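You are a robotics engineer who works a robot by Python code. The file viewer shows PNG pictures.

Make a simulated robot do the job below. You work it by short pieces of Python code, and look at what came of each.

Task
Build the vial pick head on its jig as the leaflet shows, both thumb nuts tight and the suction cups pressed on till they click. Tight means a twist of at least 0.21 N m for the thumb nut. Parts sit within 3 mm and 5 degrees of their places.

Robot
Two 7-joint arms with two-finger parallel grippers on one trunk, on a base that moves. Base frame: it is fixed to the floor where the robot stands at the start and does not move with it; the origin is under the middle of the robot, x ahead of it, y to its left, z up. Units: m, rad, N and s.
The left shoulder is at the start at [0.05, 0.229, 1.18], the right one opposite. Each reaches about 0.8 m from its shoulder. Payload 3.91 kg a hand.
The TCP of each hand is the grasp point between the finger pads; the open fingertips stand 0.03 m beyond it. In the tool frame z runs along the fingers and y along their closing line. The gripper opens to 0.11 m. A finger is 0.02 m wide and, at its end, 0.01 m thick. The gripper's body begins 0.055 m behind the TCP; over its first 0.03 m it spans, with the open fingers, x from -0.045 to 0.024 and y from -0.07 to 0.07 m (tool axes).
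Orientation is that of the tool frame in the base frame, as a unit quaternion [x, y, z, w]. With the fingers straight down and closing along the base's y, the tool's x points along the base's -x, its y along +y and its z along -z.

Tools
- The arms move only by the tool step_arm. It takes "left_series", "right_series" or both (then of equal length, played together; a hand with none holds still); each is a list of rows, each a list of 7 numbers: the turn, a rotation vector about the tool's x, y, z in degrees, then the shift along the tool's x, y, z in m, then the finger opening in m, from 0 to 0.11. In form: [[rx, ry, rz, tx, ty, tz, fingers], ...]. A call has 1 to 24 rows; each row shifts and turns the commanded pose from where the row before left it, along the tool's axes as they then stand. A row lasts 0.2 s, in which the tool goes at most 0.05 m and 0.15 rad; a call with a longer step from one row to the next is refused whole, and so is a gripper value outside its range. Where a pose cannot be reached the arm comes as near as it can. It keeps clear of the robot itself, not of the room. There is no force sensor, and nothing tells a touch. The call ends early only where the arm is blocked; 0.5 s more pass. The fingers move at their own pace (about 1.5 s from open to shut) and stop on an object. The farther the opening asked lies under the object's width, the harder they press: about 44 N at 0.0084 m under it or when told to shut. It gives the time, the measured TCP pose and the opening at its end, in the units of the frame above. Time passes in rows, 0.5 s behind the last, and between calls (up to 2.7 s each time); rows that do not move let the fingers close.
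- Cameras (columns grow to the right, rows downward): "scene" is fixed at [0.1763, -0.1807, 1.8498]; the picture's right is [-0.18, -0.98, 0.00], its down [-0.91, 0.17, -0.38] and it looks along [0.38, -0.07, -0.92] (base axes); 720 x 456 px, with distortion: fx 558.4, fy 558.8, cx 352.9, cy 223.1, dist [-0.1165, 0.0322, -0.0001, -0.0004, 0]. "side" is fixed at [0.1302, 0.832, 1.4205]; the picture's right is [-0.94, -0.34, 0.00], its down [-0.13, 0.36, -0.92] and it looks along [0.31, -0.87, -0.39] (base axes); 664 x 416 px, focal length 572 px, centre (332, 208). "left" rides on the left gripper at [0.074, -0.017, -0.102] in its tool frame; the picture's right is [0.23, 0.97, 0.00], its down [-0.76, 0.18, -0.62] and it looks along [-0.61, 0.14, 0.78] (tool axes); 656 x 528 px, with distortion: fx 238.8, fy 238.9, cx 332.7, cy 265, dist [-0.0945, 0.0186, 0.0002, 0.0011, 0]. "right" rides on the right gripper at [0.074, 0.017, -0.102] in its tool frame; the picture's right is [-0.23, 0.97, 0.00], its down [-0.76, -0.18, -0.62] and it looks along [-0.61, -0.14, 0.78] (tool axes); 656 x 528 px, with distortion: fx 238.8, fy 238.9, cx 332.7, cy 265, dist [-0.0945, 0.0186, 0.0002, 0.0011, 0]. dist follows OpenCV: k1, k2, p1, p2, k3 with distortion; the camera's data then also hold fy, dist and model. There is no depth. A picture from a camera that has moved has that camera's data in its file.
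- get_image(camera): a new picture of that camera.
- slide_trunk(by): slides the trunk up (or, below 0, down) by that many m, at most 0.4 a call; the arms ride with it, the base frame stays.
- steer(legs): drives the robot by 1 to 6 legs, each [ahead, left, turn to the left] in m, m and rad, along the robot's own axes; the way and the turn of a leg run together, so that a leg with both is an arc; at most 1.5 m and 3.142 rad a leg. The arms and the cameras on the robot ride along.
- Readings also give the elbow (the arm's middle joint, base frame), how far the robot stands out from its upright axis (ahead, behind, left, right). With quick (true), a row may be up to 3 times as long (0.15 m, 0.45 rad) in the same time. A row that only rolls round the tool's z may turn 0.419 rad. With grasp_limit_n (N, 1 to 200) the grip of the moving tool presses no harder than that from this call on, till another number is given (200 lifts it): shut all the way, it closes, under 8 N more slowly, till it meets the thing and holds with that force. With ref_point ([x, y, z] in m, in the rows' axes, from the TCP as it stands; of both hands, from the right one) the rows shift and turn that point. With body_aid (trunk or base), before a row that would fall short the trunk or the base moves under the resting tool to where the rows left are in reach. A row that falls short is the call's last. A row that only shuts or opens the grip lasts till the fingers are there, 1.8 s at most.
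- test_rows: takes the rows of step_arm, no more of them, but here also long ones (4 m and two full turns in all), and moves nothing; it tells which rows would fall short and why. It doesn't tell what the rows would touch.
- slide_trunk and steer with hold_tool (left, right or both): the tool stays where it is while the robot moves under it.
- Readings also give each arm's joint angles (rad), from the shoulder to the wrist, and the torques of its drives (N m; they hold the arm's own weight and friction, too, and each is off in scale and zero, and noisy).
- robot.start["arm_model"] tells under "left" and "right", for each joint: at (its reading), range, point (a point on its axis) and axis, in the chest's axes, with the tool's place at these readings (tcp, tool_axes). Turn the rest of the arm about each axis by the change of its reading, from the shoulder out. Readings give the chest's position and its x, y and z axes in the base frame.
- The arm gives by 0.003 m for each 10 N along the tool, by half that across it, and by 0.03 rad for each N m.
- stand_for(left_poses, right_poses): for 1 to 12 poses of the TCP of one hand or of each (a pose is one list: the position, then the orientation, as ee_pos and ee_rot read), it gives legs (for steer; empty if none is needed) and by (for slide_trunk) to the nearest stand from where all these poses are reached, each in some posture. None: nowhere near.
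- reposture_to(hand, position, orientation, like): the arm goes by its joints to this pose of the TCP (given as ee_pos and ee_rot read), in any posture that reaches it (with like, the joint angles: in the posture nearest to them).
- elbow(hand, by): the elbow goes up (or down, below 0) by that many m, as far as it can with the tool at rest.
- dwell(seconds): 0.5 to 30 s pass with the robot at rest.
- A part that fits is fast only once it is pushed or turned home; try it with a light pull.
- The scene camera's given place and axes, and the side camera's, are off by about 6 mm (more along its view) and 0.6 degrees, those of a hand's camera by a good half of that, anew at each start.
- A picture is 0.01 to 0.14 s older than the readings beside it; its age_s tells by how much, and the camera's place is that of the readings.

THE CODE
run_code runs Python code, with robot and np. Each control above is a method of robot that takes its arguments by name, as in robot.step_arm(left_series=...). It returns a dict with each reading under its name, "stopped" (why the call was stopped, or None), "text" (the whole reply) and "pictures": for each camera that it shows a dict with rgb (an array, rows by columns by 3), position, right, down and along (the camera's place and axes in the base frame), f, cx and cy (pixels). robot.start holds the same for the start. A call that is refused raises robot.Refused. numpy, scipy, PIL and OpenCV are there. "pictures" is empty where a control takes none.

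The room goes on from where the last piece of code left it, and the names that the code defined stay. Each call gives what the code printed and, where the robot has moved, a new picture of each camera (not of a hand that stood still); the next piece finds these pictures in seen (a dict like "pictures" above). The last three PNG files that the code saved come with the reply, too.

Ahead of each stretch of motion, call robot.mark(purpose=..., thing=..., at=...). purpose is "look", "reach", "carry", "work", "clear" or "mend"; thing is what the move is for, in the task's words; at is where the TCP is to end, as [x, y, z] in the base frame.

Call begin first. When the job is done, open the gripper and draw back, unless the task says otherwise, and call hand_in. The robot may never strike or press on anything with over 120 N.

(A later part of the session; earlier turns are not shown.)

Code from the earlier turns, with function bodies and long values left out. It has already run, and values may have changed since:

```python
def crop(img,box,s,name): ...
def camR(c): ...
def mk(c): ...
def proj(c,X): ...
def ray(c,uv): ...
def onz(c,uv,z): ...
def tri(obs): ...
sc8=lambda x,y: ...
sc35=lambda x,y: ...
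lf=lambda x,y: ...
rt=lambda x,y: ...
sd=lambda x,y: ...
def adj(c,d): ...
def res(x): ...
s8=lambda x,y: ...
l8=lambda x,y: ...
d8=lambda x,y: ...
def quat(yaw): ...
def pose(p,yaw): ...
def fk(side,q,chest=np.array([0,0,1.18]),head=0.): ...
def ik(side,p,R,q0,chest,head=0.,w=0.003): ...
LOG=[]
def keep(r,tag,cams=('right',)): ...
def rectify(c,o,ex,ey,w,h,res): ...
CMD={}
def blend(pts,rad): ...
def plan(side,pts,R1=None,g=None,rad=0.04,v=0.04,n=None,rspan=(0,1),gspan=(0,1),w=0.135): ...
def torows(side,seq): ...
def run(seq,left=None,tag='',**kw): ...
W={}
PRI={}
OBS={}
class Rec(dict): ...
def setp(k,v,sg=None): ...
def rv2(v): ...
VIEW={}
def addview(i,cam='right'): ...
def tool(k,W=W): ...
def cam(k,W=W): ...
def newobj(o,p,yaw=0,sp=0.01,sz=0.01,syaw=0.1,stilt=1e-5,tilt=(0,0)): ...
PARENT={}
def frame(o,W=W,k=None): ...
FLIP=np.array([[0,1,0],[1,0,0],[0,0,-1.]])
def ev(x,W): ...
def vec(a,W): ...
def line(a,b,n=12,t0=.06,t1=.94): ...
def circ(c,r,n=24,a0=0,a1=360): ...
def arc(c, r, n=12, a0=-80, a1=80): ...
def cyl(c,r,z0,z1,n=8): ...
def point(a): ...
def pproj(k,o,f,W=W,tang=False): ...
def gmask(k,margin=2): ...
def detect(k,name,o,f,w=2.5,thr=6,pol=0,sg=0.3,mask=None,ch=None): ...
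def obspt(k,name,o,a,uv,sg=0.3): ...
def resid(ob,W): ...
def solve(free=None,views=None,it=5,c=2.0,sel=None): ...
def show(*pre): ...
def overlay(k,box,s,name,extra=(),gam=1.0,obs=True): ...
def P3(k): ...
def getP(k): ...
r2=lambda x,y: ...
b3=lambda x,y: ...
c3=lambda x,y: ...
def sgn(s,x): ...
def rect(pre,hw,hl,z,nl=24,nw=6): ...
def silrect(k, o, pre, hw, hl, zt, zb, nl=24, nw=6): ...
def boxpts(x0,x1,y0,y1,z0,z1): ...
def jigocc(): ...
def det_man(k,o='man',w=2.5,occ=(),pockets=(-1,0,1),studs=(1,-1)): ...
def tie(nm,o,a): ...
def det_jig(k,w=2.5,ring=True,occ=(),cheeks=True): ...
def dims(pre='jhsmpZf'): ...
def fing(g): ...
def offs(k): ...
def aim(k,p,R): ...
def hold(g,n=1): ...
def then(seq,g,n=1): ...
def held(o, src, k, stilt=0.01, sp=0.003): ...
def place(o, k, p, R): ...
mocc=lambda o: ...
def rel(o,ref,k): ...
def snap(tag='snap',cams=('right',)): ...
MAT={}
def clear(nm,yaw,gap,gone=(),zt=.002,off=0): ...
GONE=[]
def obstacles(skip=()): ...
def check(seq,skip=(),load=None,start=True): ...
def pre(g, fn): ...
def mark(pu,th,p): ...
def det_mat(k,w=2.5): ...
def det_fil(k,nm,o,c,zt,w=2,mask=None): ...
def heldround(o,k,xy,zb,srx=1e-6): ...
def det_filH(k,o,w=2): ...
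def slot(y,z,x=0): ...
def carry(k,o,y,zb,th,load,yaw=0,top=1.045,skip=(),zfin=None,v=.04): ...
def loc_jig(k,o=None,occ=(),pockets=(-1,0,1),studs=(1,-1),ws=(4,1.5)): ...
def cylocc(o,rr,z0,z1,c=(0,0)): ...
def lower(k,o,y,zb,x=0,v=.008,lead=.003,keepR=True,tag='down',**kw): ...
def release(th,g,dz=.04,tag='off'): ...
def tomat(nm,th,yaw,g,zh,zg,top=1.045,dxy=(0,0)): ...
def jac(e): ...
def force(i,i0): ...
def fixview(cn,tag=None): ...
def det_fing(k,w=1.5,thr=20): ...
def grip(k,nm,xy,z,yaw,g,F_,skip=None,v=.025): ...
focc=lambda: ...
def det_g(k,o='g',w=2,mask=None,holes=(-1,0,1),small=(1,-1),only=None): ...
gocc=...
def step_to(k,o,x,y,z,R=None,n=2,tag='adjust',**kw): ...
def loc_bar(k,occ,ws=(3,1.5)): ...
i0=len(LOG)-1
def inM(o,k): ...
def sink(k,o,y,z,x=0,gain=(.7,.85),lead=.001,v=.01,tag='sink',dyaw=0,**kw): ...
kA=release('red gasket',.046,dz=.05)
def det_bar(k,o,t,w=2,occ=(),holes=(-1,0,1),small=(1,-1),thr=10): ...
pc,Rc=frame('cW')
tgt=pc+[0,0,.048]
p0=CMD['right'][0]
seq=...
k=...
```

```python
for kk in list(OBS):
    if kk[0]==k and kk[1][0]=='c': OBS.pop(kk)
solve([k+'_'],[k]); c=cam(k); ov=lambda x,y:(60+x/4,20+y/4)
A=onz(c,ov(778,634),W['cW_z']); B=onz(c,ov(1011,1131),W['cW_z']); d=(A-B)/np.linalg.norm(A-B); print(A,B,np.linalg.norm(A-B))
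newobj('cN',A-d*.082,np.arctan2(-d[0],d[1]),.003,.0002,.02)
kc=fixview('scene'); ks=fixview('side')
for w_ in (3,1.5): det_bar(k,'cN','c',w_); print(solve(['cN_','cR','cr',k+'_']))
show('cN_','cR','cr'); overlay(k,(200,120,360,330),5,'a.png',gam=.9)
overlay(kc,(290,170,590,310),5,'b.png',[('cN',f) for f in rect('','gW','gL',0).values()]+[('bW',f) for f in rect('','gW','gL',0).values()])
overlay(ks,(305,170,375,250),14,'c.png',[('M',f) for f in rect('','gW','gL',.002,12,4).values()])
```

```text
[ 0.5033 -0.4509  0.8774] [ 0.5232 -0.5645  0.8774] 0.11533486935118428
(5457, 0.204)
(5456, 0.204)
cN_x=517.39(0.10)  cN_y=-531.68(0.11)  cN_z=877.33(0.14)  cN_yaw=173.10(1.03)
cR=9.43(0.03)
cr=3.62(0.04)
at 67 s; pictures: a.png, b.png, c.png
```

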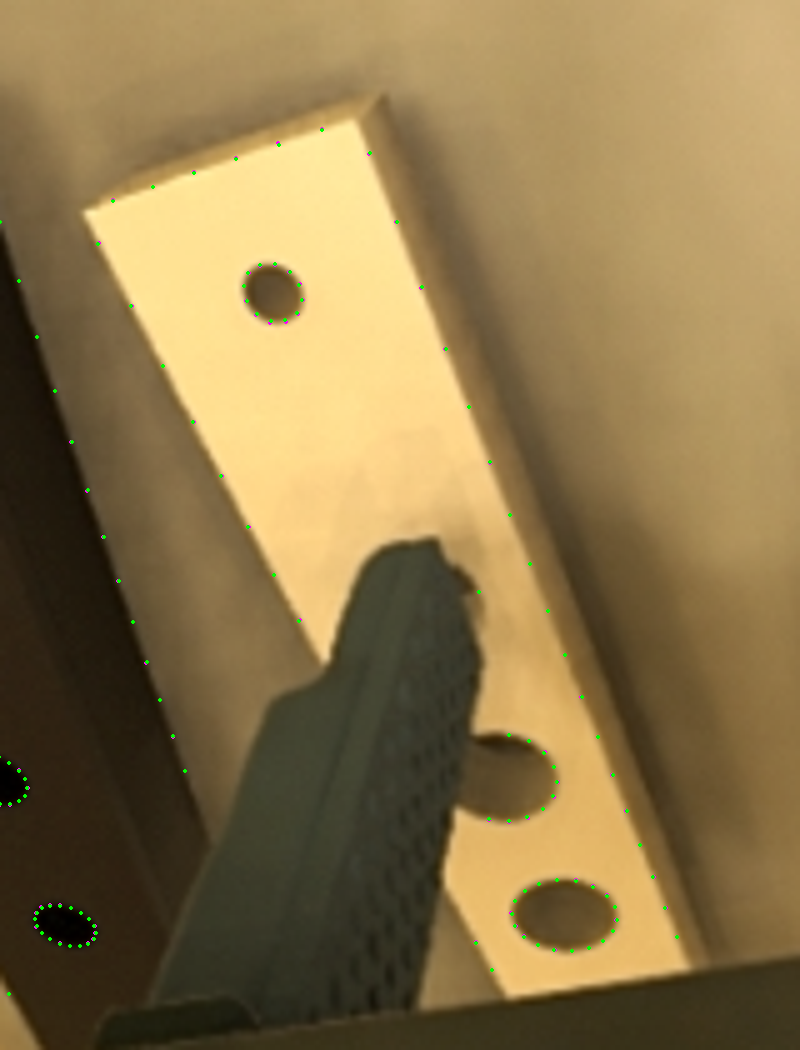

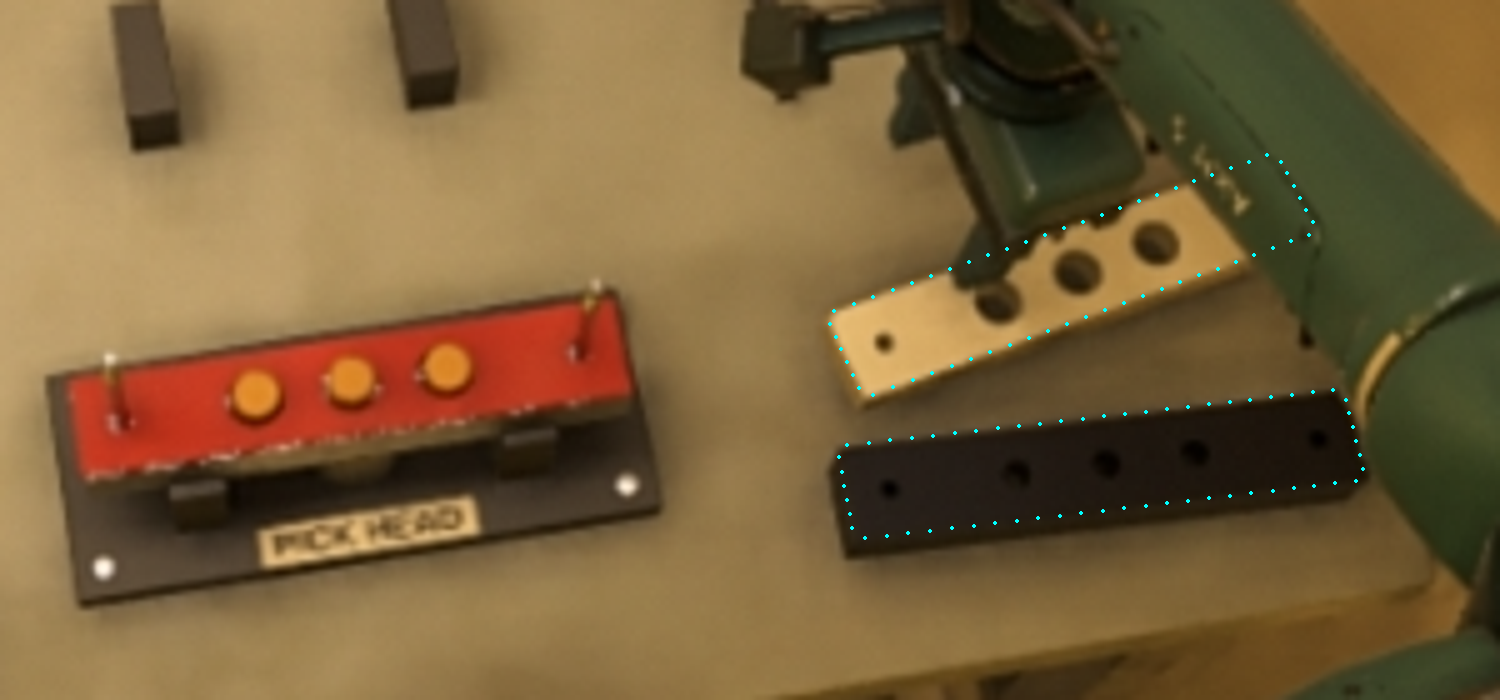

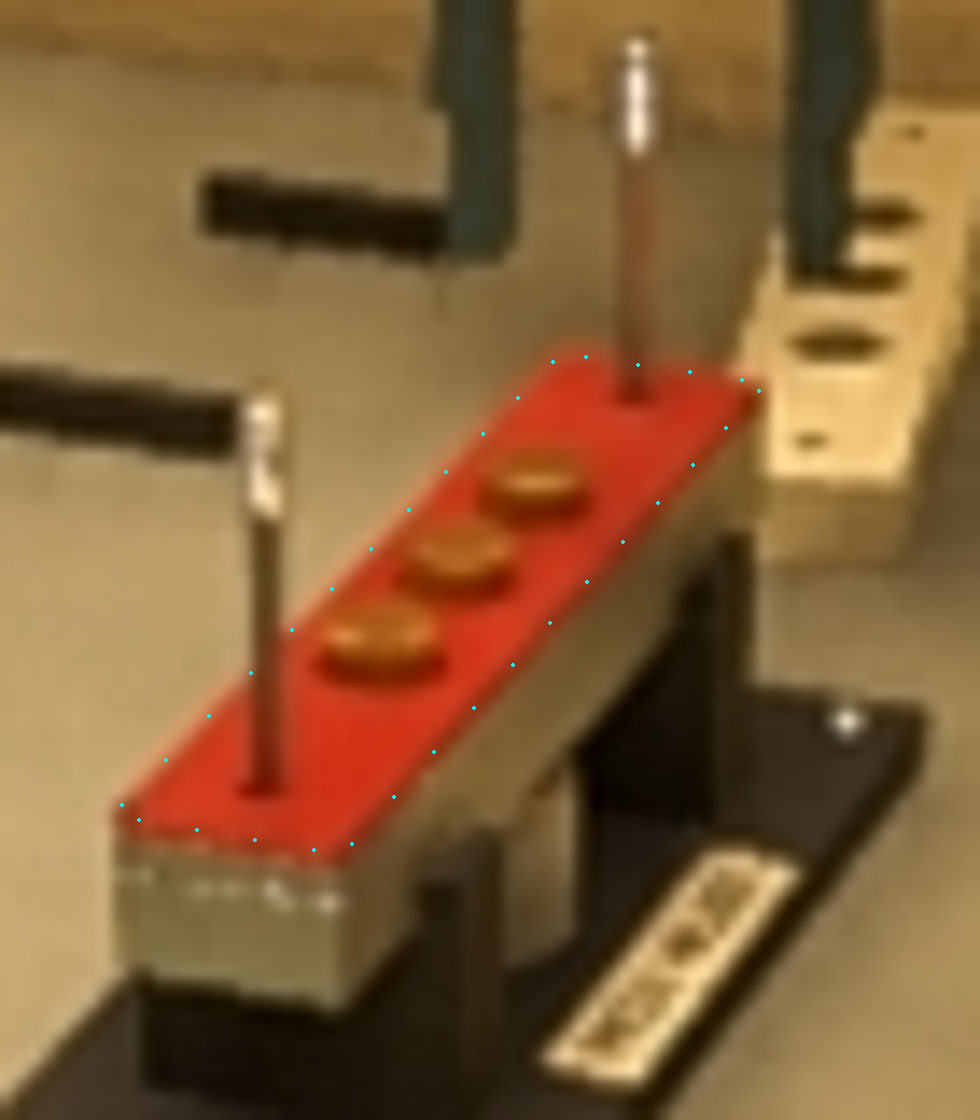

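```python
pc,Rc=frame('cN'); tp,tR=aim(k,pc+[0,0,.040],Rc@FLIP); p0=CMD['right'][0]
mark('reach','cream plate',pc+[0,0,.018])
run(plan('right',[np.r_[tp[:2]*.85+p0[:2]*.15,p0[2]],tp],tR,.052,v=.03,rad=.01),tag='over cream new'); k=addview(len(LOG)-1)
for w_ in (4,1.5): det_bar(k,'cN','c',w_); det_bar(k,'bW','b',w_); print(solve([k+'_','cN_','cR','cr']))
show('cN_',k+'_'); rel('cN','tool',k); overlay(k,(100,20,430,340),3.5,'a.png',gam=.8)
```

```text
33 over cream new t 67.9 cmd [ 0.5198 -0.5305  0.9189] meas-cmd mm [-2.6  0.8 -0.4] rot mrad [-0. -2.  2.] gap 0.0514
   q [1.11, 1.452, -1.548, 1.475, -1.581, 1.131, -1.721] tau [6.52, 5.68, 5.63, 0.06, -0.08, -0.09, 0.01] elbow [0.2453, -0.5201, 1.2367] chest 1.2594
(5690, 0.206)
(5691, 0.206)
cN_x=517.39(0.04)  cN_y=-531.77(0.04)  cN_z=877.23(0.08)  cN_yaw=174.29(0.51)
right33_0=0.31(0.06)  right33_1=0.00(0.07)  right33_2=0.44(0.08)  right33_3=-2.04(0.81)  right33_4=0.69(0.94)  right33_5=0.03(0.49)
cN in tool mm [-1.73 -0.5  41.27] mrad [-2216.  -2224.1    -0.3]
at 68 s; pictures: scene, right, side, a.png
```

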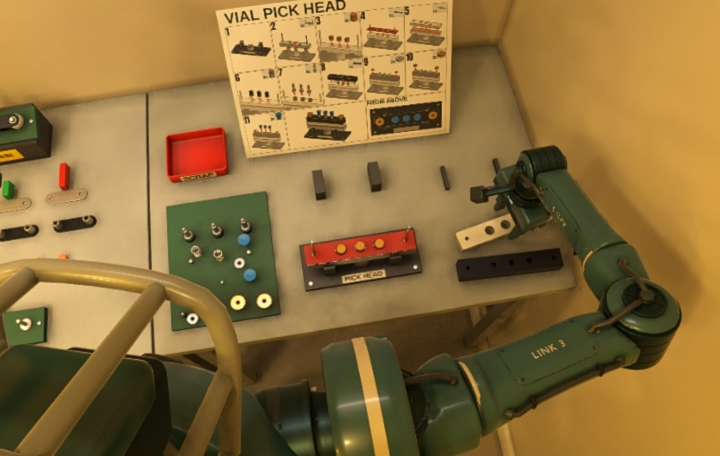

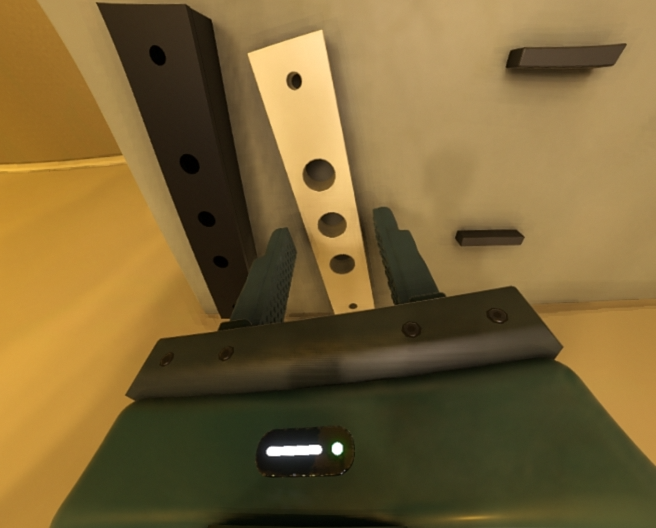

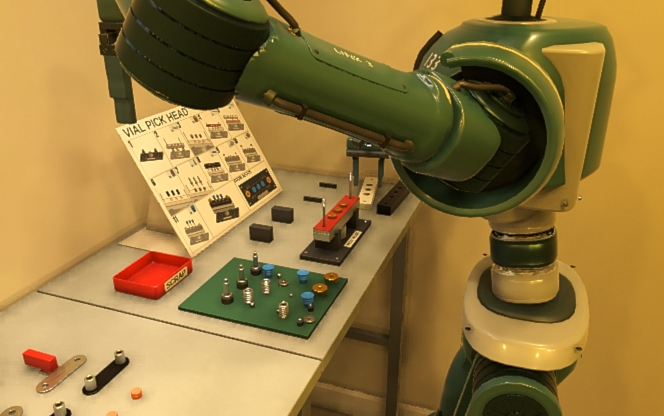

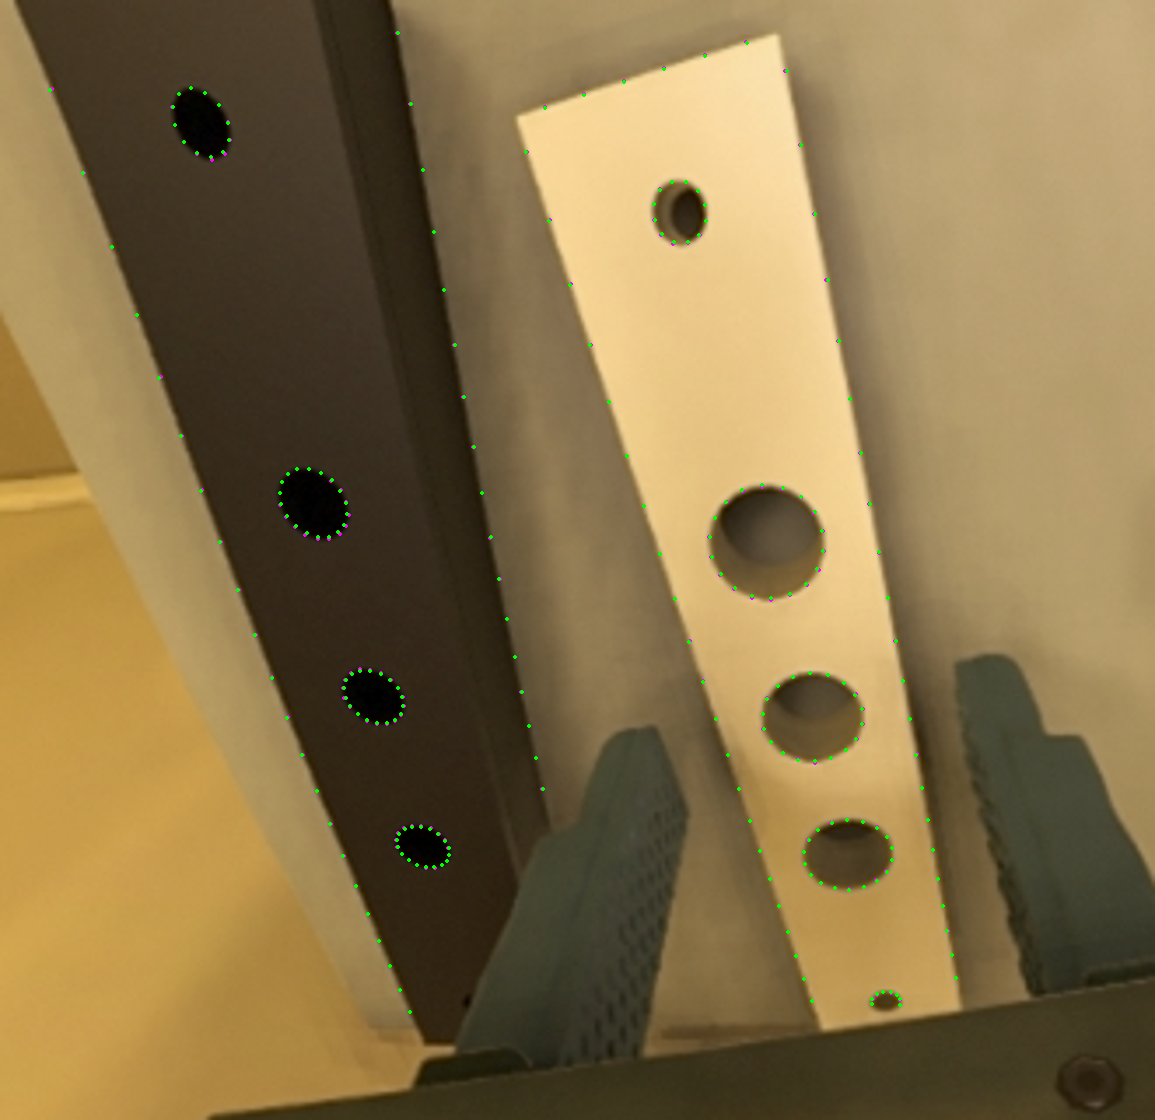

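```python
pc,Rc=frame('cN'); tp,tR=aim(k,pc+[0,0,.0185],Rc@FLIP)
run(then(plan('right',[tp],CMD['right'][1],.048,n=3),.027),tag='grip cream',grasp_limit_n=35); k=addview(len(LOG)-1)
held('cH','cN',k); PRI['cH_ry']=(0.,.003); PRI['cH_yaw']=(0.,.003)
for w_ in (4,1.5): det_bar(k,'cH','c',w_,small=(1,)); det_bar(k,'bW','b',w_); print(solve(['cH_',k+'_']))
show('cH_'); overlay(k,(215,0,400,320),4,'a.png',gam=.9)
assert .033<LOG[-1]['r']['right_finger_gap']<.037
p,R=slot(0,.0860); tp,tR=place('cH',k,p,R); tp=tp-np.array([-.0016,-.0007,.0005]); tR=rv2([.002,.001,.006])@tR; p0=CMD['right'][0]
seq=plan('right',[np.r_[p0[:2]+[0,.006],1.052],np.r_[tp[:2],1.062],tp],tR,rad=[.055,.035],rspan=(.15,.8))
if check(seq,load=(.099,.018,-W['cH_z']+.016))>.003:
    mark('carry','cream plate',tp-[0,0,.068]); run(seq,tag='cream hover'); k=addview(len(LOG)-1); i0=len(LOG)-1
    cocc=[('cH',boxpts(-.018,.018,-.098,.098,-.016,0))]
    def loc_bar(k,occ,ws=(3,1.5)):
        for w_ in ws:
            det_jig(k,w_,ring=False,occ=mocc('M')+occ); q=solve([k+'_'],[k],sel=lambda kk:kk[1][0] in 'jma')
        return q
    print(loc_bar(k,cocc,(4,1.5))); det_bar(k,'cH','c',1.5,small=(1,)); print({kk[1]:float(resid(ob,W).mean().round(2)) for kk,ob in OBS.items() if kk[0]==k})
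    rel('cH','M',k)
    overlay(k,(215,0,400,320),4,'b.png',[('M',circ((0,'sY','sH'),'sTr',12))],gam=.9)
    overlay(k,(260,48,315,103),14,'c.png',[('M',circ((0,'sY','sH'),'sTr',12))],gam=.8)
```

```text
34 grip cream t 69.4 cmd [ 0.5197 -0.5324  0.8961] meas-cmd mm [-1.7 -0.  -0.3] rot mrad [-2. -1.  2.] gap 0.0357
   q [1.072, 1.417, -1.564, 1.426, -1.576, 1.077, -1.735] tau [7.13, 5.97, 5.66, 0.02, 0.01, -0.08, 0.0] elbow [0.2539, -0.5157, 1.2296] chest 1.2594
(5886, 0.207)
(5893, 0.21)
cH_x=0.06(0.03)  cH_y=0.36(0.03)  cH_z=-19.28(0.06)  cH_yaw=-2.77(0.58)  cH_rx=4.85(1.61)  cH_ry=-1.55(2.79)
rows 14 nearest: [('stud1', 4.1, 13), ('stud-1', 27.1, 7), ('FM', 65.7, 13)]
35 cream hover t 72.8 cmd [ 0.505  -0.2459  1.0326] meas-cmd mm [-3.1 -1.3 -1.9] rot mrad [ 2.  0. -2.] gap 0.0356
   q [1.297, 1.178, -1.407, 2.196, -1.709, 1.56, -0.546] tau [8.56, 2.18, 5.97, 1.0, -0.05, -0.1, -0.07] elbow [0.3256, -0.4911, 1.2297] chest 1.2613
(33, 0.151)
{'jx+': 0.06, 'jy+': -0.07, 'js11': 0.03, 'cx+': -0.05, 'cx-': 0.14, 'cy+': -0.25, 'ch-1': 0.14, 'ch0': 0.17, 'ch1': 0.19, 'cs1': 0.12}
cH in M mm [-1.   -0.43 83.81] mrad [3.4 1.1 5.3]
at 73 s; pictures: scene, right, side, a.png, b.png, c.png
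```

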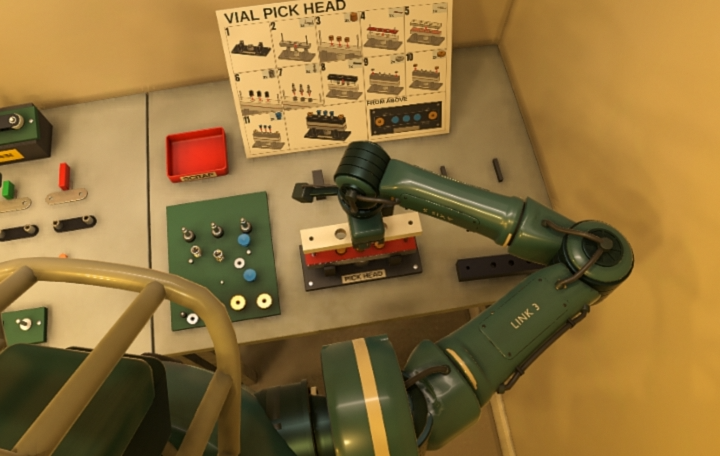

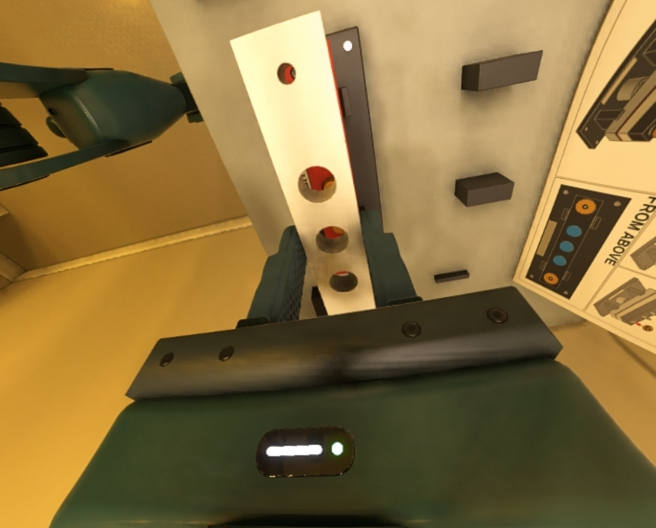

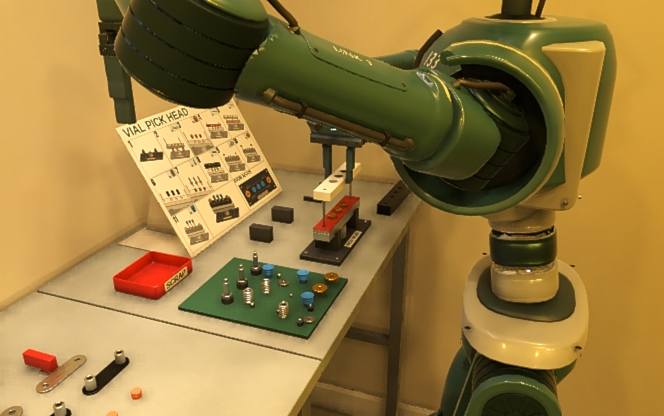

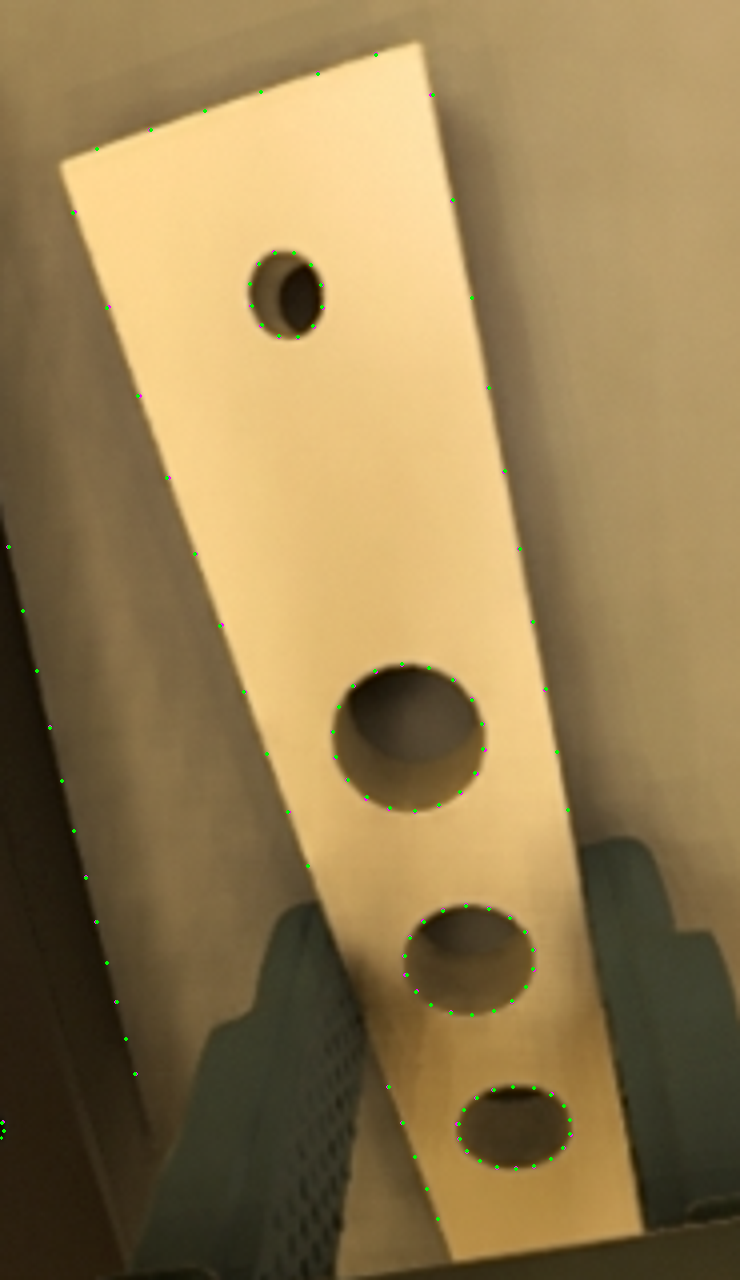

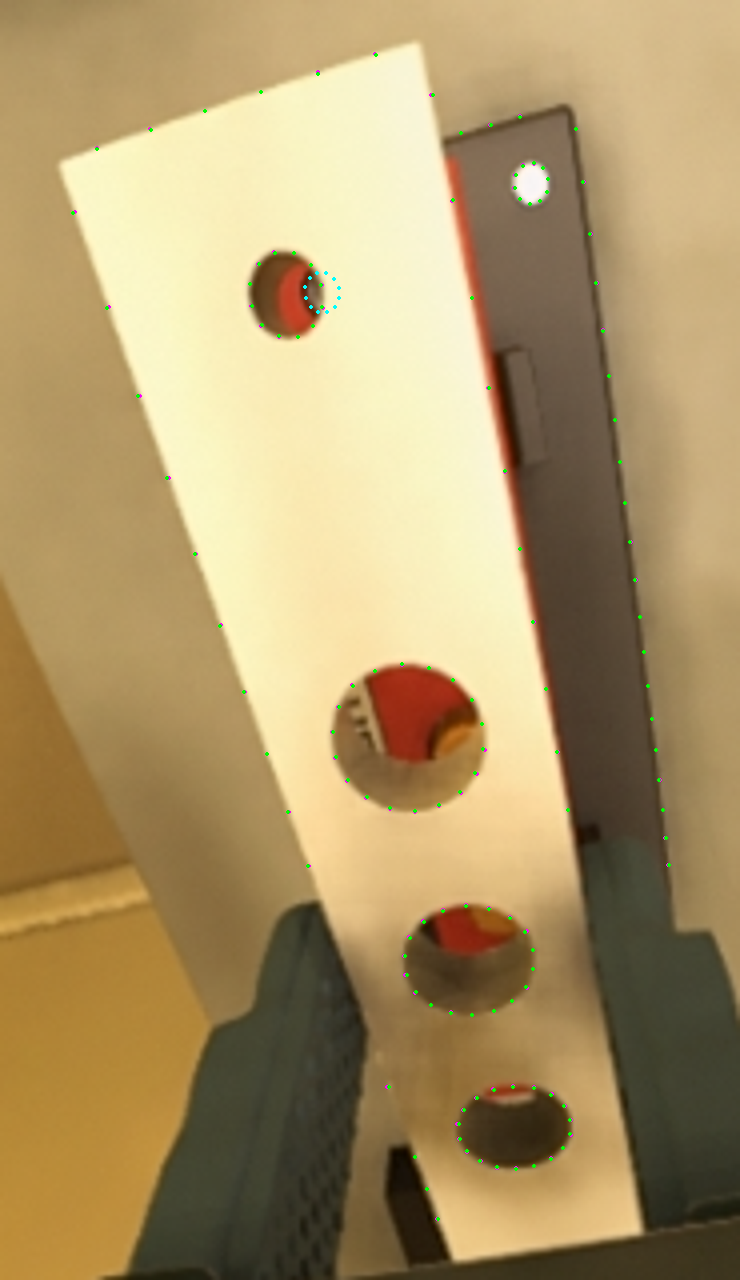

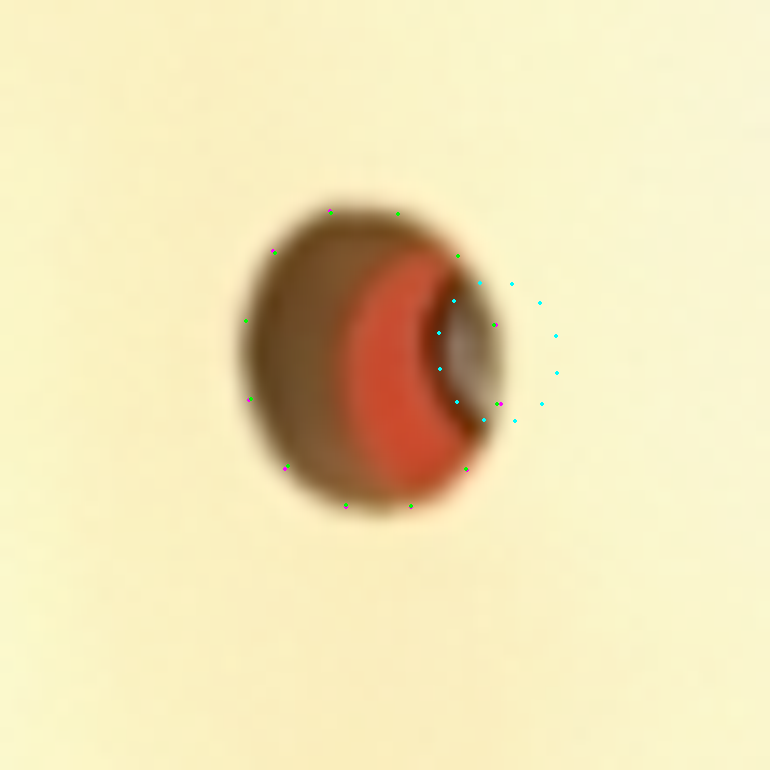

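```python
k=sink(k,'cH',0,.070,x=.0001,gain=(.65,.7),lead=.0005,v=.005,dyaw=-.002); print(loc_bar(k,cocc)); rel('cH','M',k); force(len(LOG)-1,i0)
det_bar(k,'cH','c',2.5,small=(1,)); print({kk[1]:float(resid(ob,W).mean().round(2)) for kk,ob in OBS.items() if kk[0]==k})
overlay(k,(260,48,315,103),10,'a.png',[('M',circ((0,'sY','sH'),'sTr',12))],gam=.8)
crop(robot.get_image(camera='side')['pictures']['side']['rgb'],(300,150,380,250),8,'b.png')
```

```text
shift mm [  0.74   0.28 -13.81]
36 sink t 74.3 cmd [ 0.5057 -0.2456  1.0188] meas-cmd mm [-2.  -1.1 -0.7] rot mrad [ 2.  0. -0.] gap 0.0356
   q [1.269, 1.171, -1.422, 2.182, -1.742, 1.532, -0.55] tau [8.64, 1.29, 5.88, 0.67, -0.11, -0.1, -0.04] elbow [0.3243, -0.4906, 1.2223] chest 1.2613
(32, 0.125)
cH in M mm [ 0.39 -0.29 70.4 ] mrad [3.3 1.2 5. ]
force on tool N [-0.4  0.   0.5] rest [ 0.15 -0.88 -0.03 -0.22 -0.    0.03  0.03] dtau7 0.03
{'jx+': 0.05, 'jy+': -0.1, 'js11': -0.06, 'cx+': -0.12, 'cx-': 0.23, 'cy+': -0.29, 'ch-1': 0.14, 'ch0': 0.19, 'ch1': 0.15, 'cs1': 0.08}
at 74 s; pictures: scene, right, side, a.png, b.png
```

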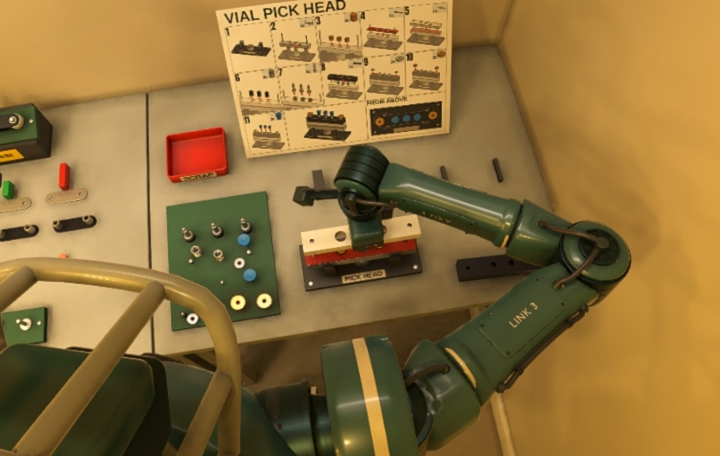

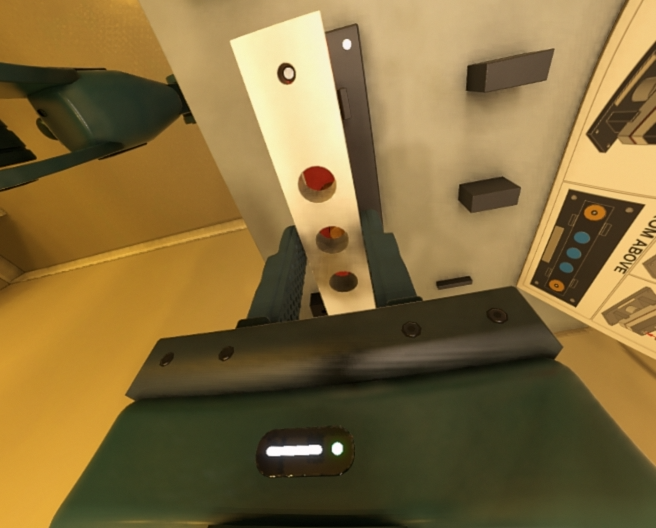

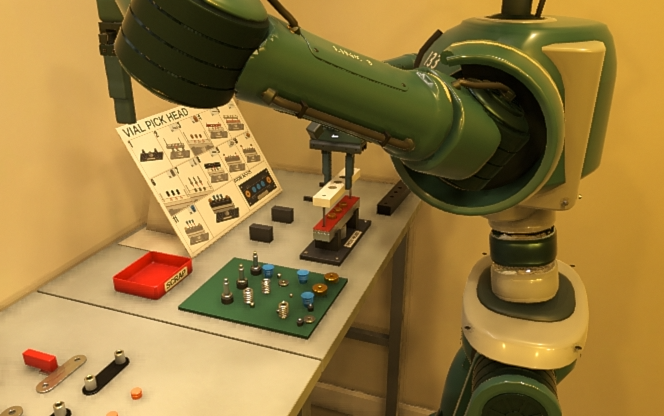

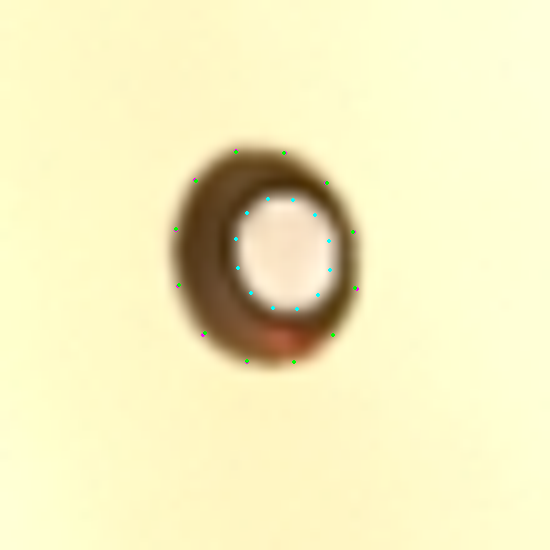

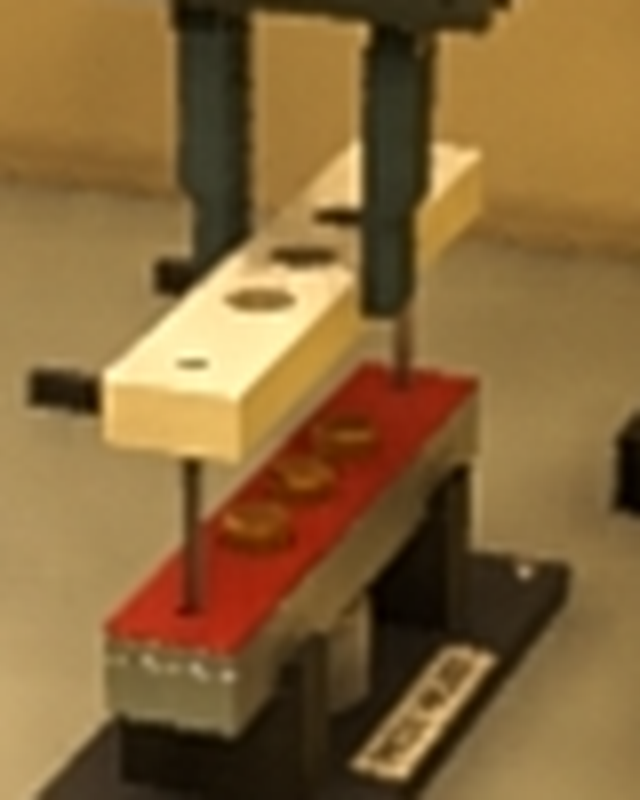

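```python
k=sink(k,'cH',0,.0168,x=.0001,gain=(.5,.7),v=.012,dyaw=-.002); print(loc_bar(k,cocc)); rel('cH','M',k); force(len(LOG)-1,i0)
det_bar(k,'cH','c',2.5,small=()); print({kk[1]:float(resid(ob,W).mean().round(2)) for kk,ob in OBS.items() if kk[0]==k})
overlay(k,(215,0,400,320),3.5,'a.png',[('M',circ((0,'sY','sH'),'sTr',12))],gam=.9)
crop(robot.get_image(camera='side')['pictures']['side']['rgb'],(300,160,380,260),9,'b.png')
```

```text
shift mm [ -0.05   0.18 -53.6 ]
37 sink t 76.2 cmd [ 0.5056 -0.2455  0.9652] meas-cmd mm [-1.6 -1.1  2.1] rot mrad [ 2. -2.  0.] gap 0.0356
   q [1.229, 1.148, -1.534, 2.136, -1.84, 1.415, -0.548] tau [6.49, 0.98, 4.09, 0.49, -0.27, -0.51, -0.06] elbow [0.3327, -0.4848, 1.2115] chest 1.258
(46, 0.211)
cH in M mm [ 0.97 -0.08 21.11] mrad [ 3.9 -1.   4.2]
force on tool N [-2.1 -1.4  8.8] rest [ 0.08 -0.49 -0.12  0.29 -0.03  0.02  0.01] dtau7 0.01
{'jx+': -0.0, 'jx-': 0.32, 'jy+': -0.11, 'js11': -0.06, 'cx+': -0.13, 'cx-': 0.21, 'cy+': -0.36, 'ch-1': 0.09, 'ch0': 0.15, 'ch1': 0.12}
at 76 s; pictures: scene, right, side, a.png, b.png
```

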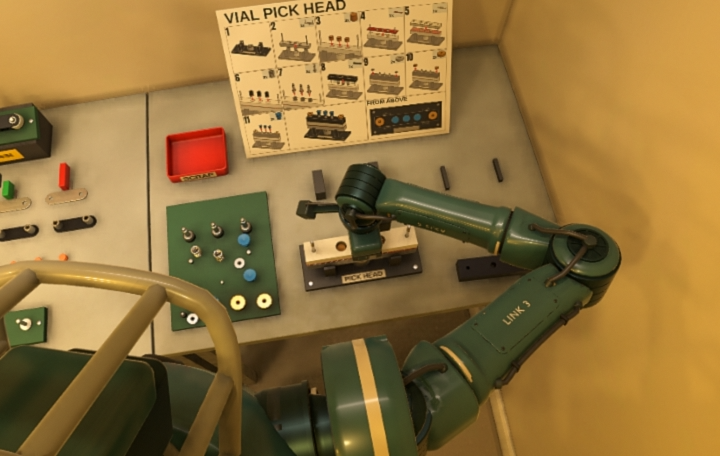

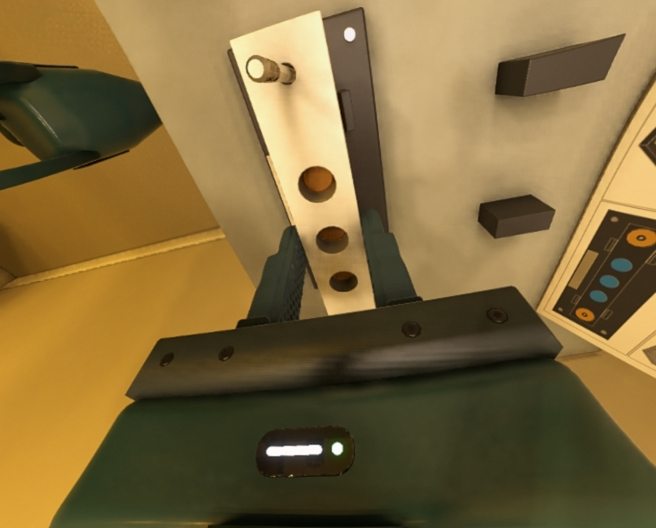

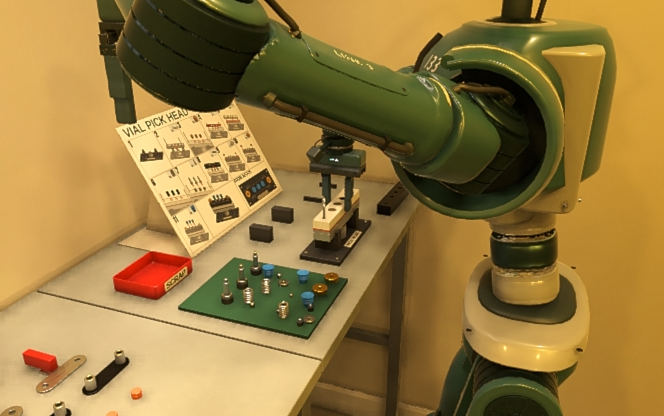

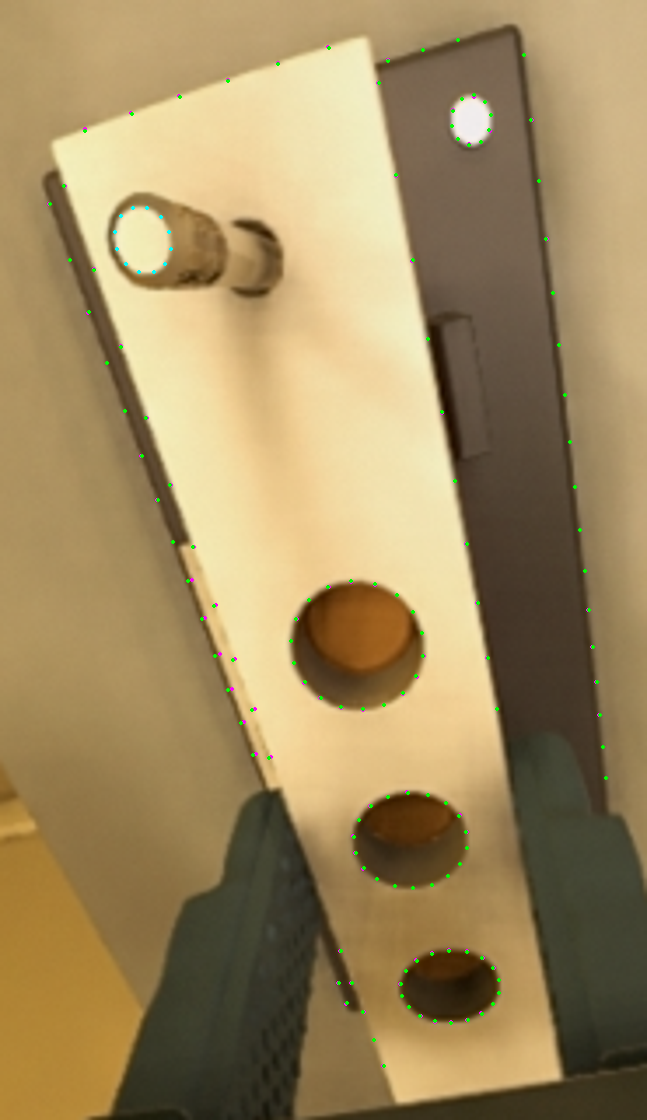

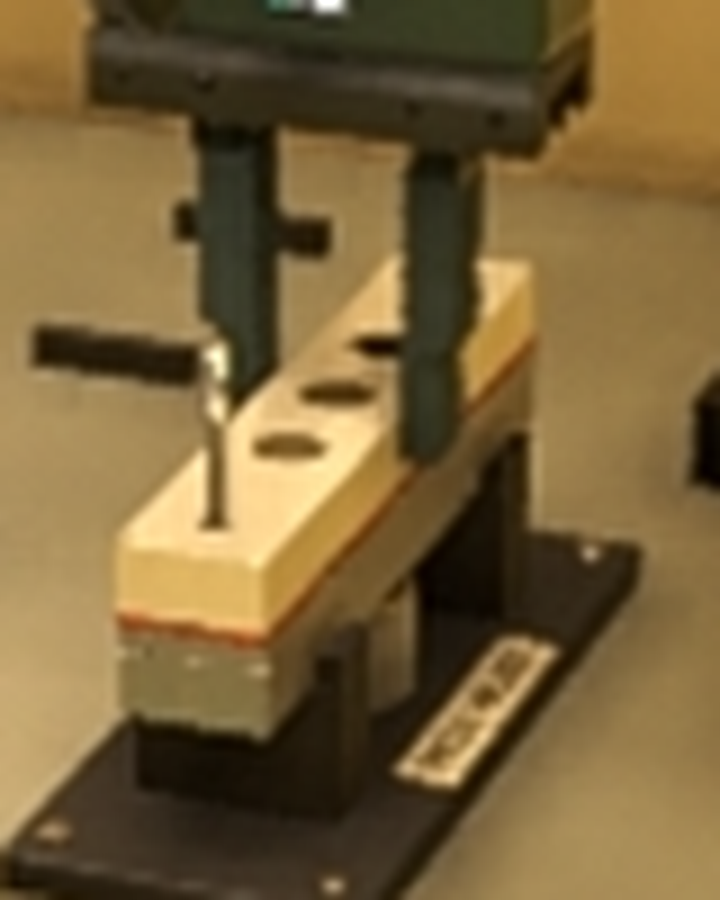

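```python
kA=release('cream plate',.046,dz=.045)
setp('cT',.0175,.001)
PARENT['C']='M'; newobj('C',(0,0,.021),0,.001,.002,.005,.005)
stk=lambda z:[('M',boxpts(-.018,.018,-.098,.098,-.021,z))]
for w_ in (3,1.5):
    det_jig(kA,w_,ring=False,occ=stk(.021)); det_bar(kA,'C','c',w_,small=(-1,)); detect(kA,'stop','M',circ((0,'sY','sH'),'sTr',16),w_,pol=1,thr=20); print(solve([kA+'_','C_']))
import time; t0=time.time(); print(solve(it=3),time.time()-t0)
show('C_','M_','G_','mright_','jig_','mat_','sH'); overlay(kA,(215,20,395,320),4,'a.png',gam=.9)
for nm in MAT: MAT[nm]['p']=getP(nm)[:2]
for nm in ('sp2','sp1','sp3'): print(nm,MAT[nm]['p'],[(y,)+tuple(map(str,clear(nm,y,.027,GONE,zt=.015))) for y in range(50,160,20)])
EXTRA={'cream':(0,.0,.948)}
k=tomat('sp2','spring',89,.027,.94,.91)
for w_ in (4,1.5): det_mat(k,w_); print(solve([k+'_'],[k]))
ex_=[('world',circ((*getP(n_)[:2],z),.008,16)) for n_ in ('sp1','sp2','sp3') for z in (W['mat_z'],W['Zsp'])]
overlay(k,(220,80,420,260),7,'b.png',ex_,gam=.8)
```

```text
38 off cream plate t 77.6 cmd [ 0.5056 -0.2455  1.0102] meas-cmd mm [-1.7  0.8 -1.6] rot mrad [ 2. -2.  0.] gap 0.0459
   q [1.299, 1.164, -1.473, 2.175, -1.747, 1.508, -0.543] tau [8.1, 1.14, 5.47, 0.59, -0.04, -0.04, -0.03] elbow [0.331, -0.4846, 1.221] chest 1.258
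(6473, 0.211)
(6474, 0.211)
(6474, 0.187) 12.52330994606018
C_x=0.93(0.09)  C_y=-0.06(0.06)  C_z=21.11(0.29)  C_yaw=4.20(1.02)  C_rx=0.85(1.58)  C_ry=2.52(4.45)
M_x=-0.34(0.05)  M_y=0.44(0.09)  M_z=57.82(0.19)  M_yaw=-3.63(0.38)  M_rx=-0.37(0.80)  M_ry=-1.74(0.95)
G_x=0.67(0.09)  G_y=0.40(0.10)  G_z=4.13(0.36)  G_yaw=-2.35(1.11)  G_rx=15.61(3.04)  G_ry=2.54(4.79)
mright_0=0.36(0.14)  mright_1=-0.03(0.09)  mright_2=2.48(0.25)  mright_3=-0.33(0.49)  mright_4=-2.22(0.52)  mright_5=-3.49(0.57)
jig_x=503.66(0.12)  jig_y=-246.66(0.17)  jig_z=870.29(0.29)  jig_yaw=-16.38(0.60)
mat_x=552.93(0.18)  mat_y=12.11(0.20)  mat_z=866.41(0.30)  mat_yaw=-17.20(0.64)
sH=65.46(0.16)
sp2 [0.5524 0.0128] [(50, '9', ''), (70, '9', ''), (90, '9', ''), (110, '9', ''), (130, '8.7', 'sp1'), (150, '9', '')]
sp1 [0.5677 0.054 ] [(50, '9', ''), (70, '4.7', 'pl1'), (90, '0.8', 'pl1'), (110, '2.4', 'pl1'), (130, '0.7', 'pl1'), (150, '4.3', 'pl1')]
sp3 [0.4897 0.0736] [(50, '6.5', 'pinA'), (70, '8.3', 'pinA'), (90, '6.2', 'pinA'), (110, '9', ''), (130, '9', ''), (150, '9', '')]
rows 11 nearest: [('stud1', 15.2, 3), ('sp2', 19.8, 10), ('pl2', 22.2, 10), ('cream', 40.1, 0)]
39 over sp2 t 80.2 cmd [0.5522 0.0141 0.94  ] meas-cmd mm [-2.3  0.4 -0.4] rot mrad [ 3. -3. -5.] gap 0.0273
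   q [1.241, 0.279, -1.59, 1.655, -1.901, 1.487, -0.154] tau [12.5, -1.01, 6.12, 1.68, -0.09, -0.13, -0.03] elbow [0.4779, -0.2769, 1.1594] chest 1.2585
(70, 0.119)
(70, 0.104)
at 80 s; pictures: scene, right, side, a.png, b.png
```

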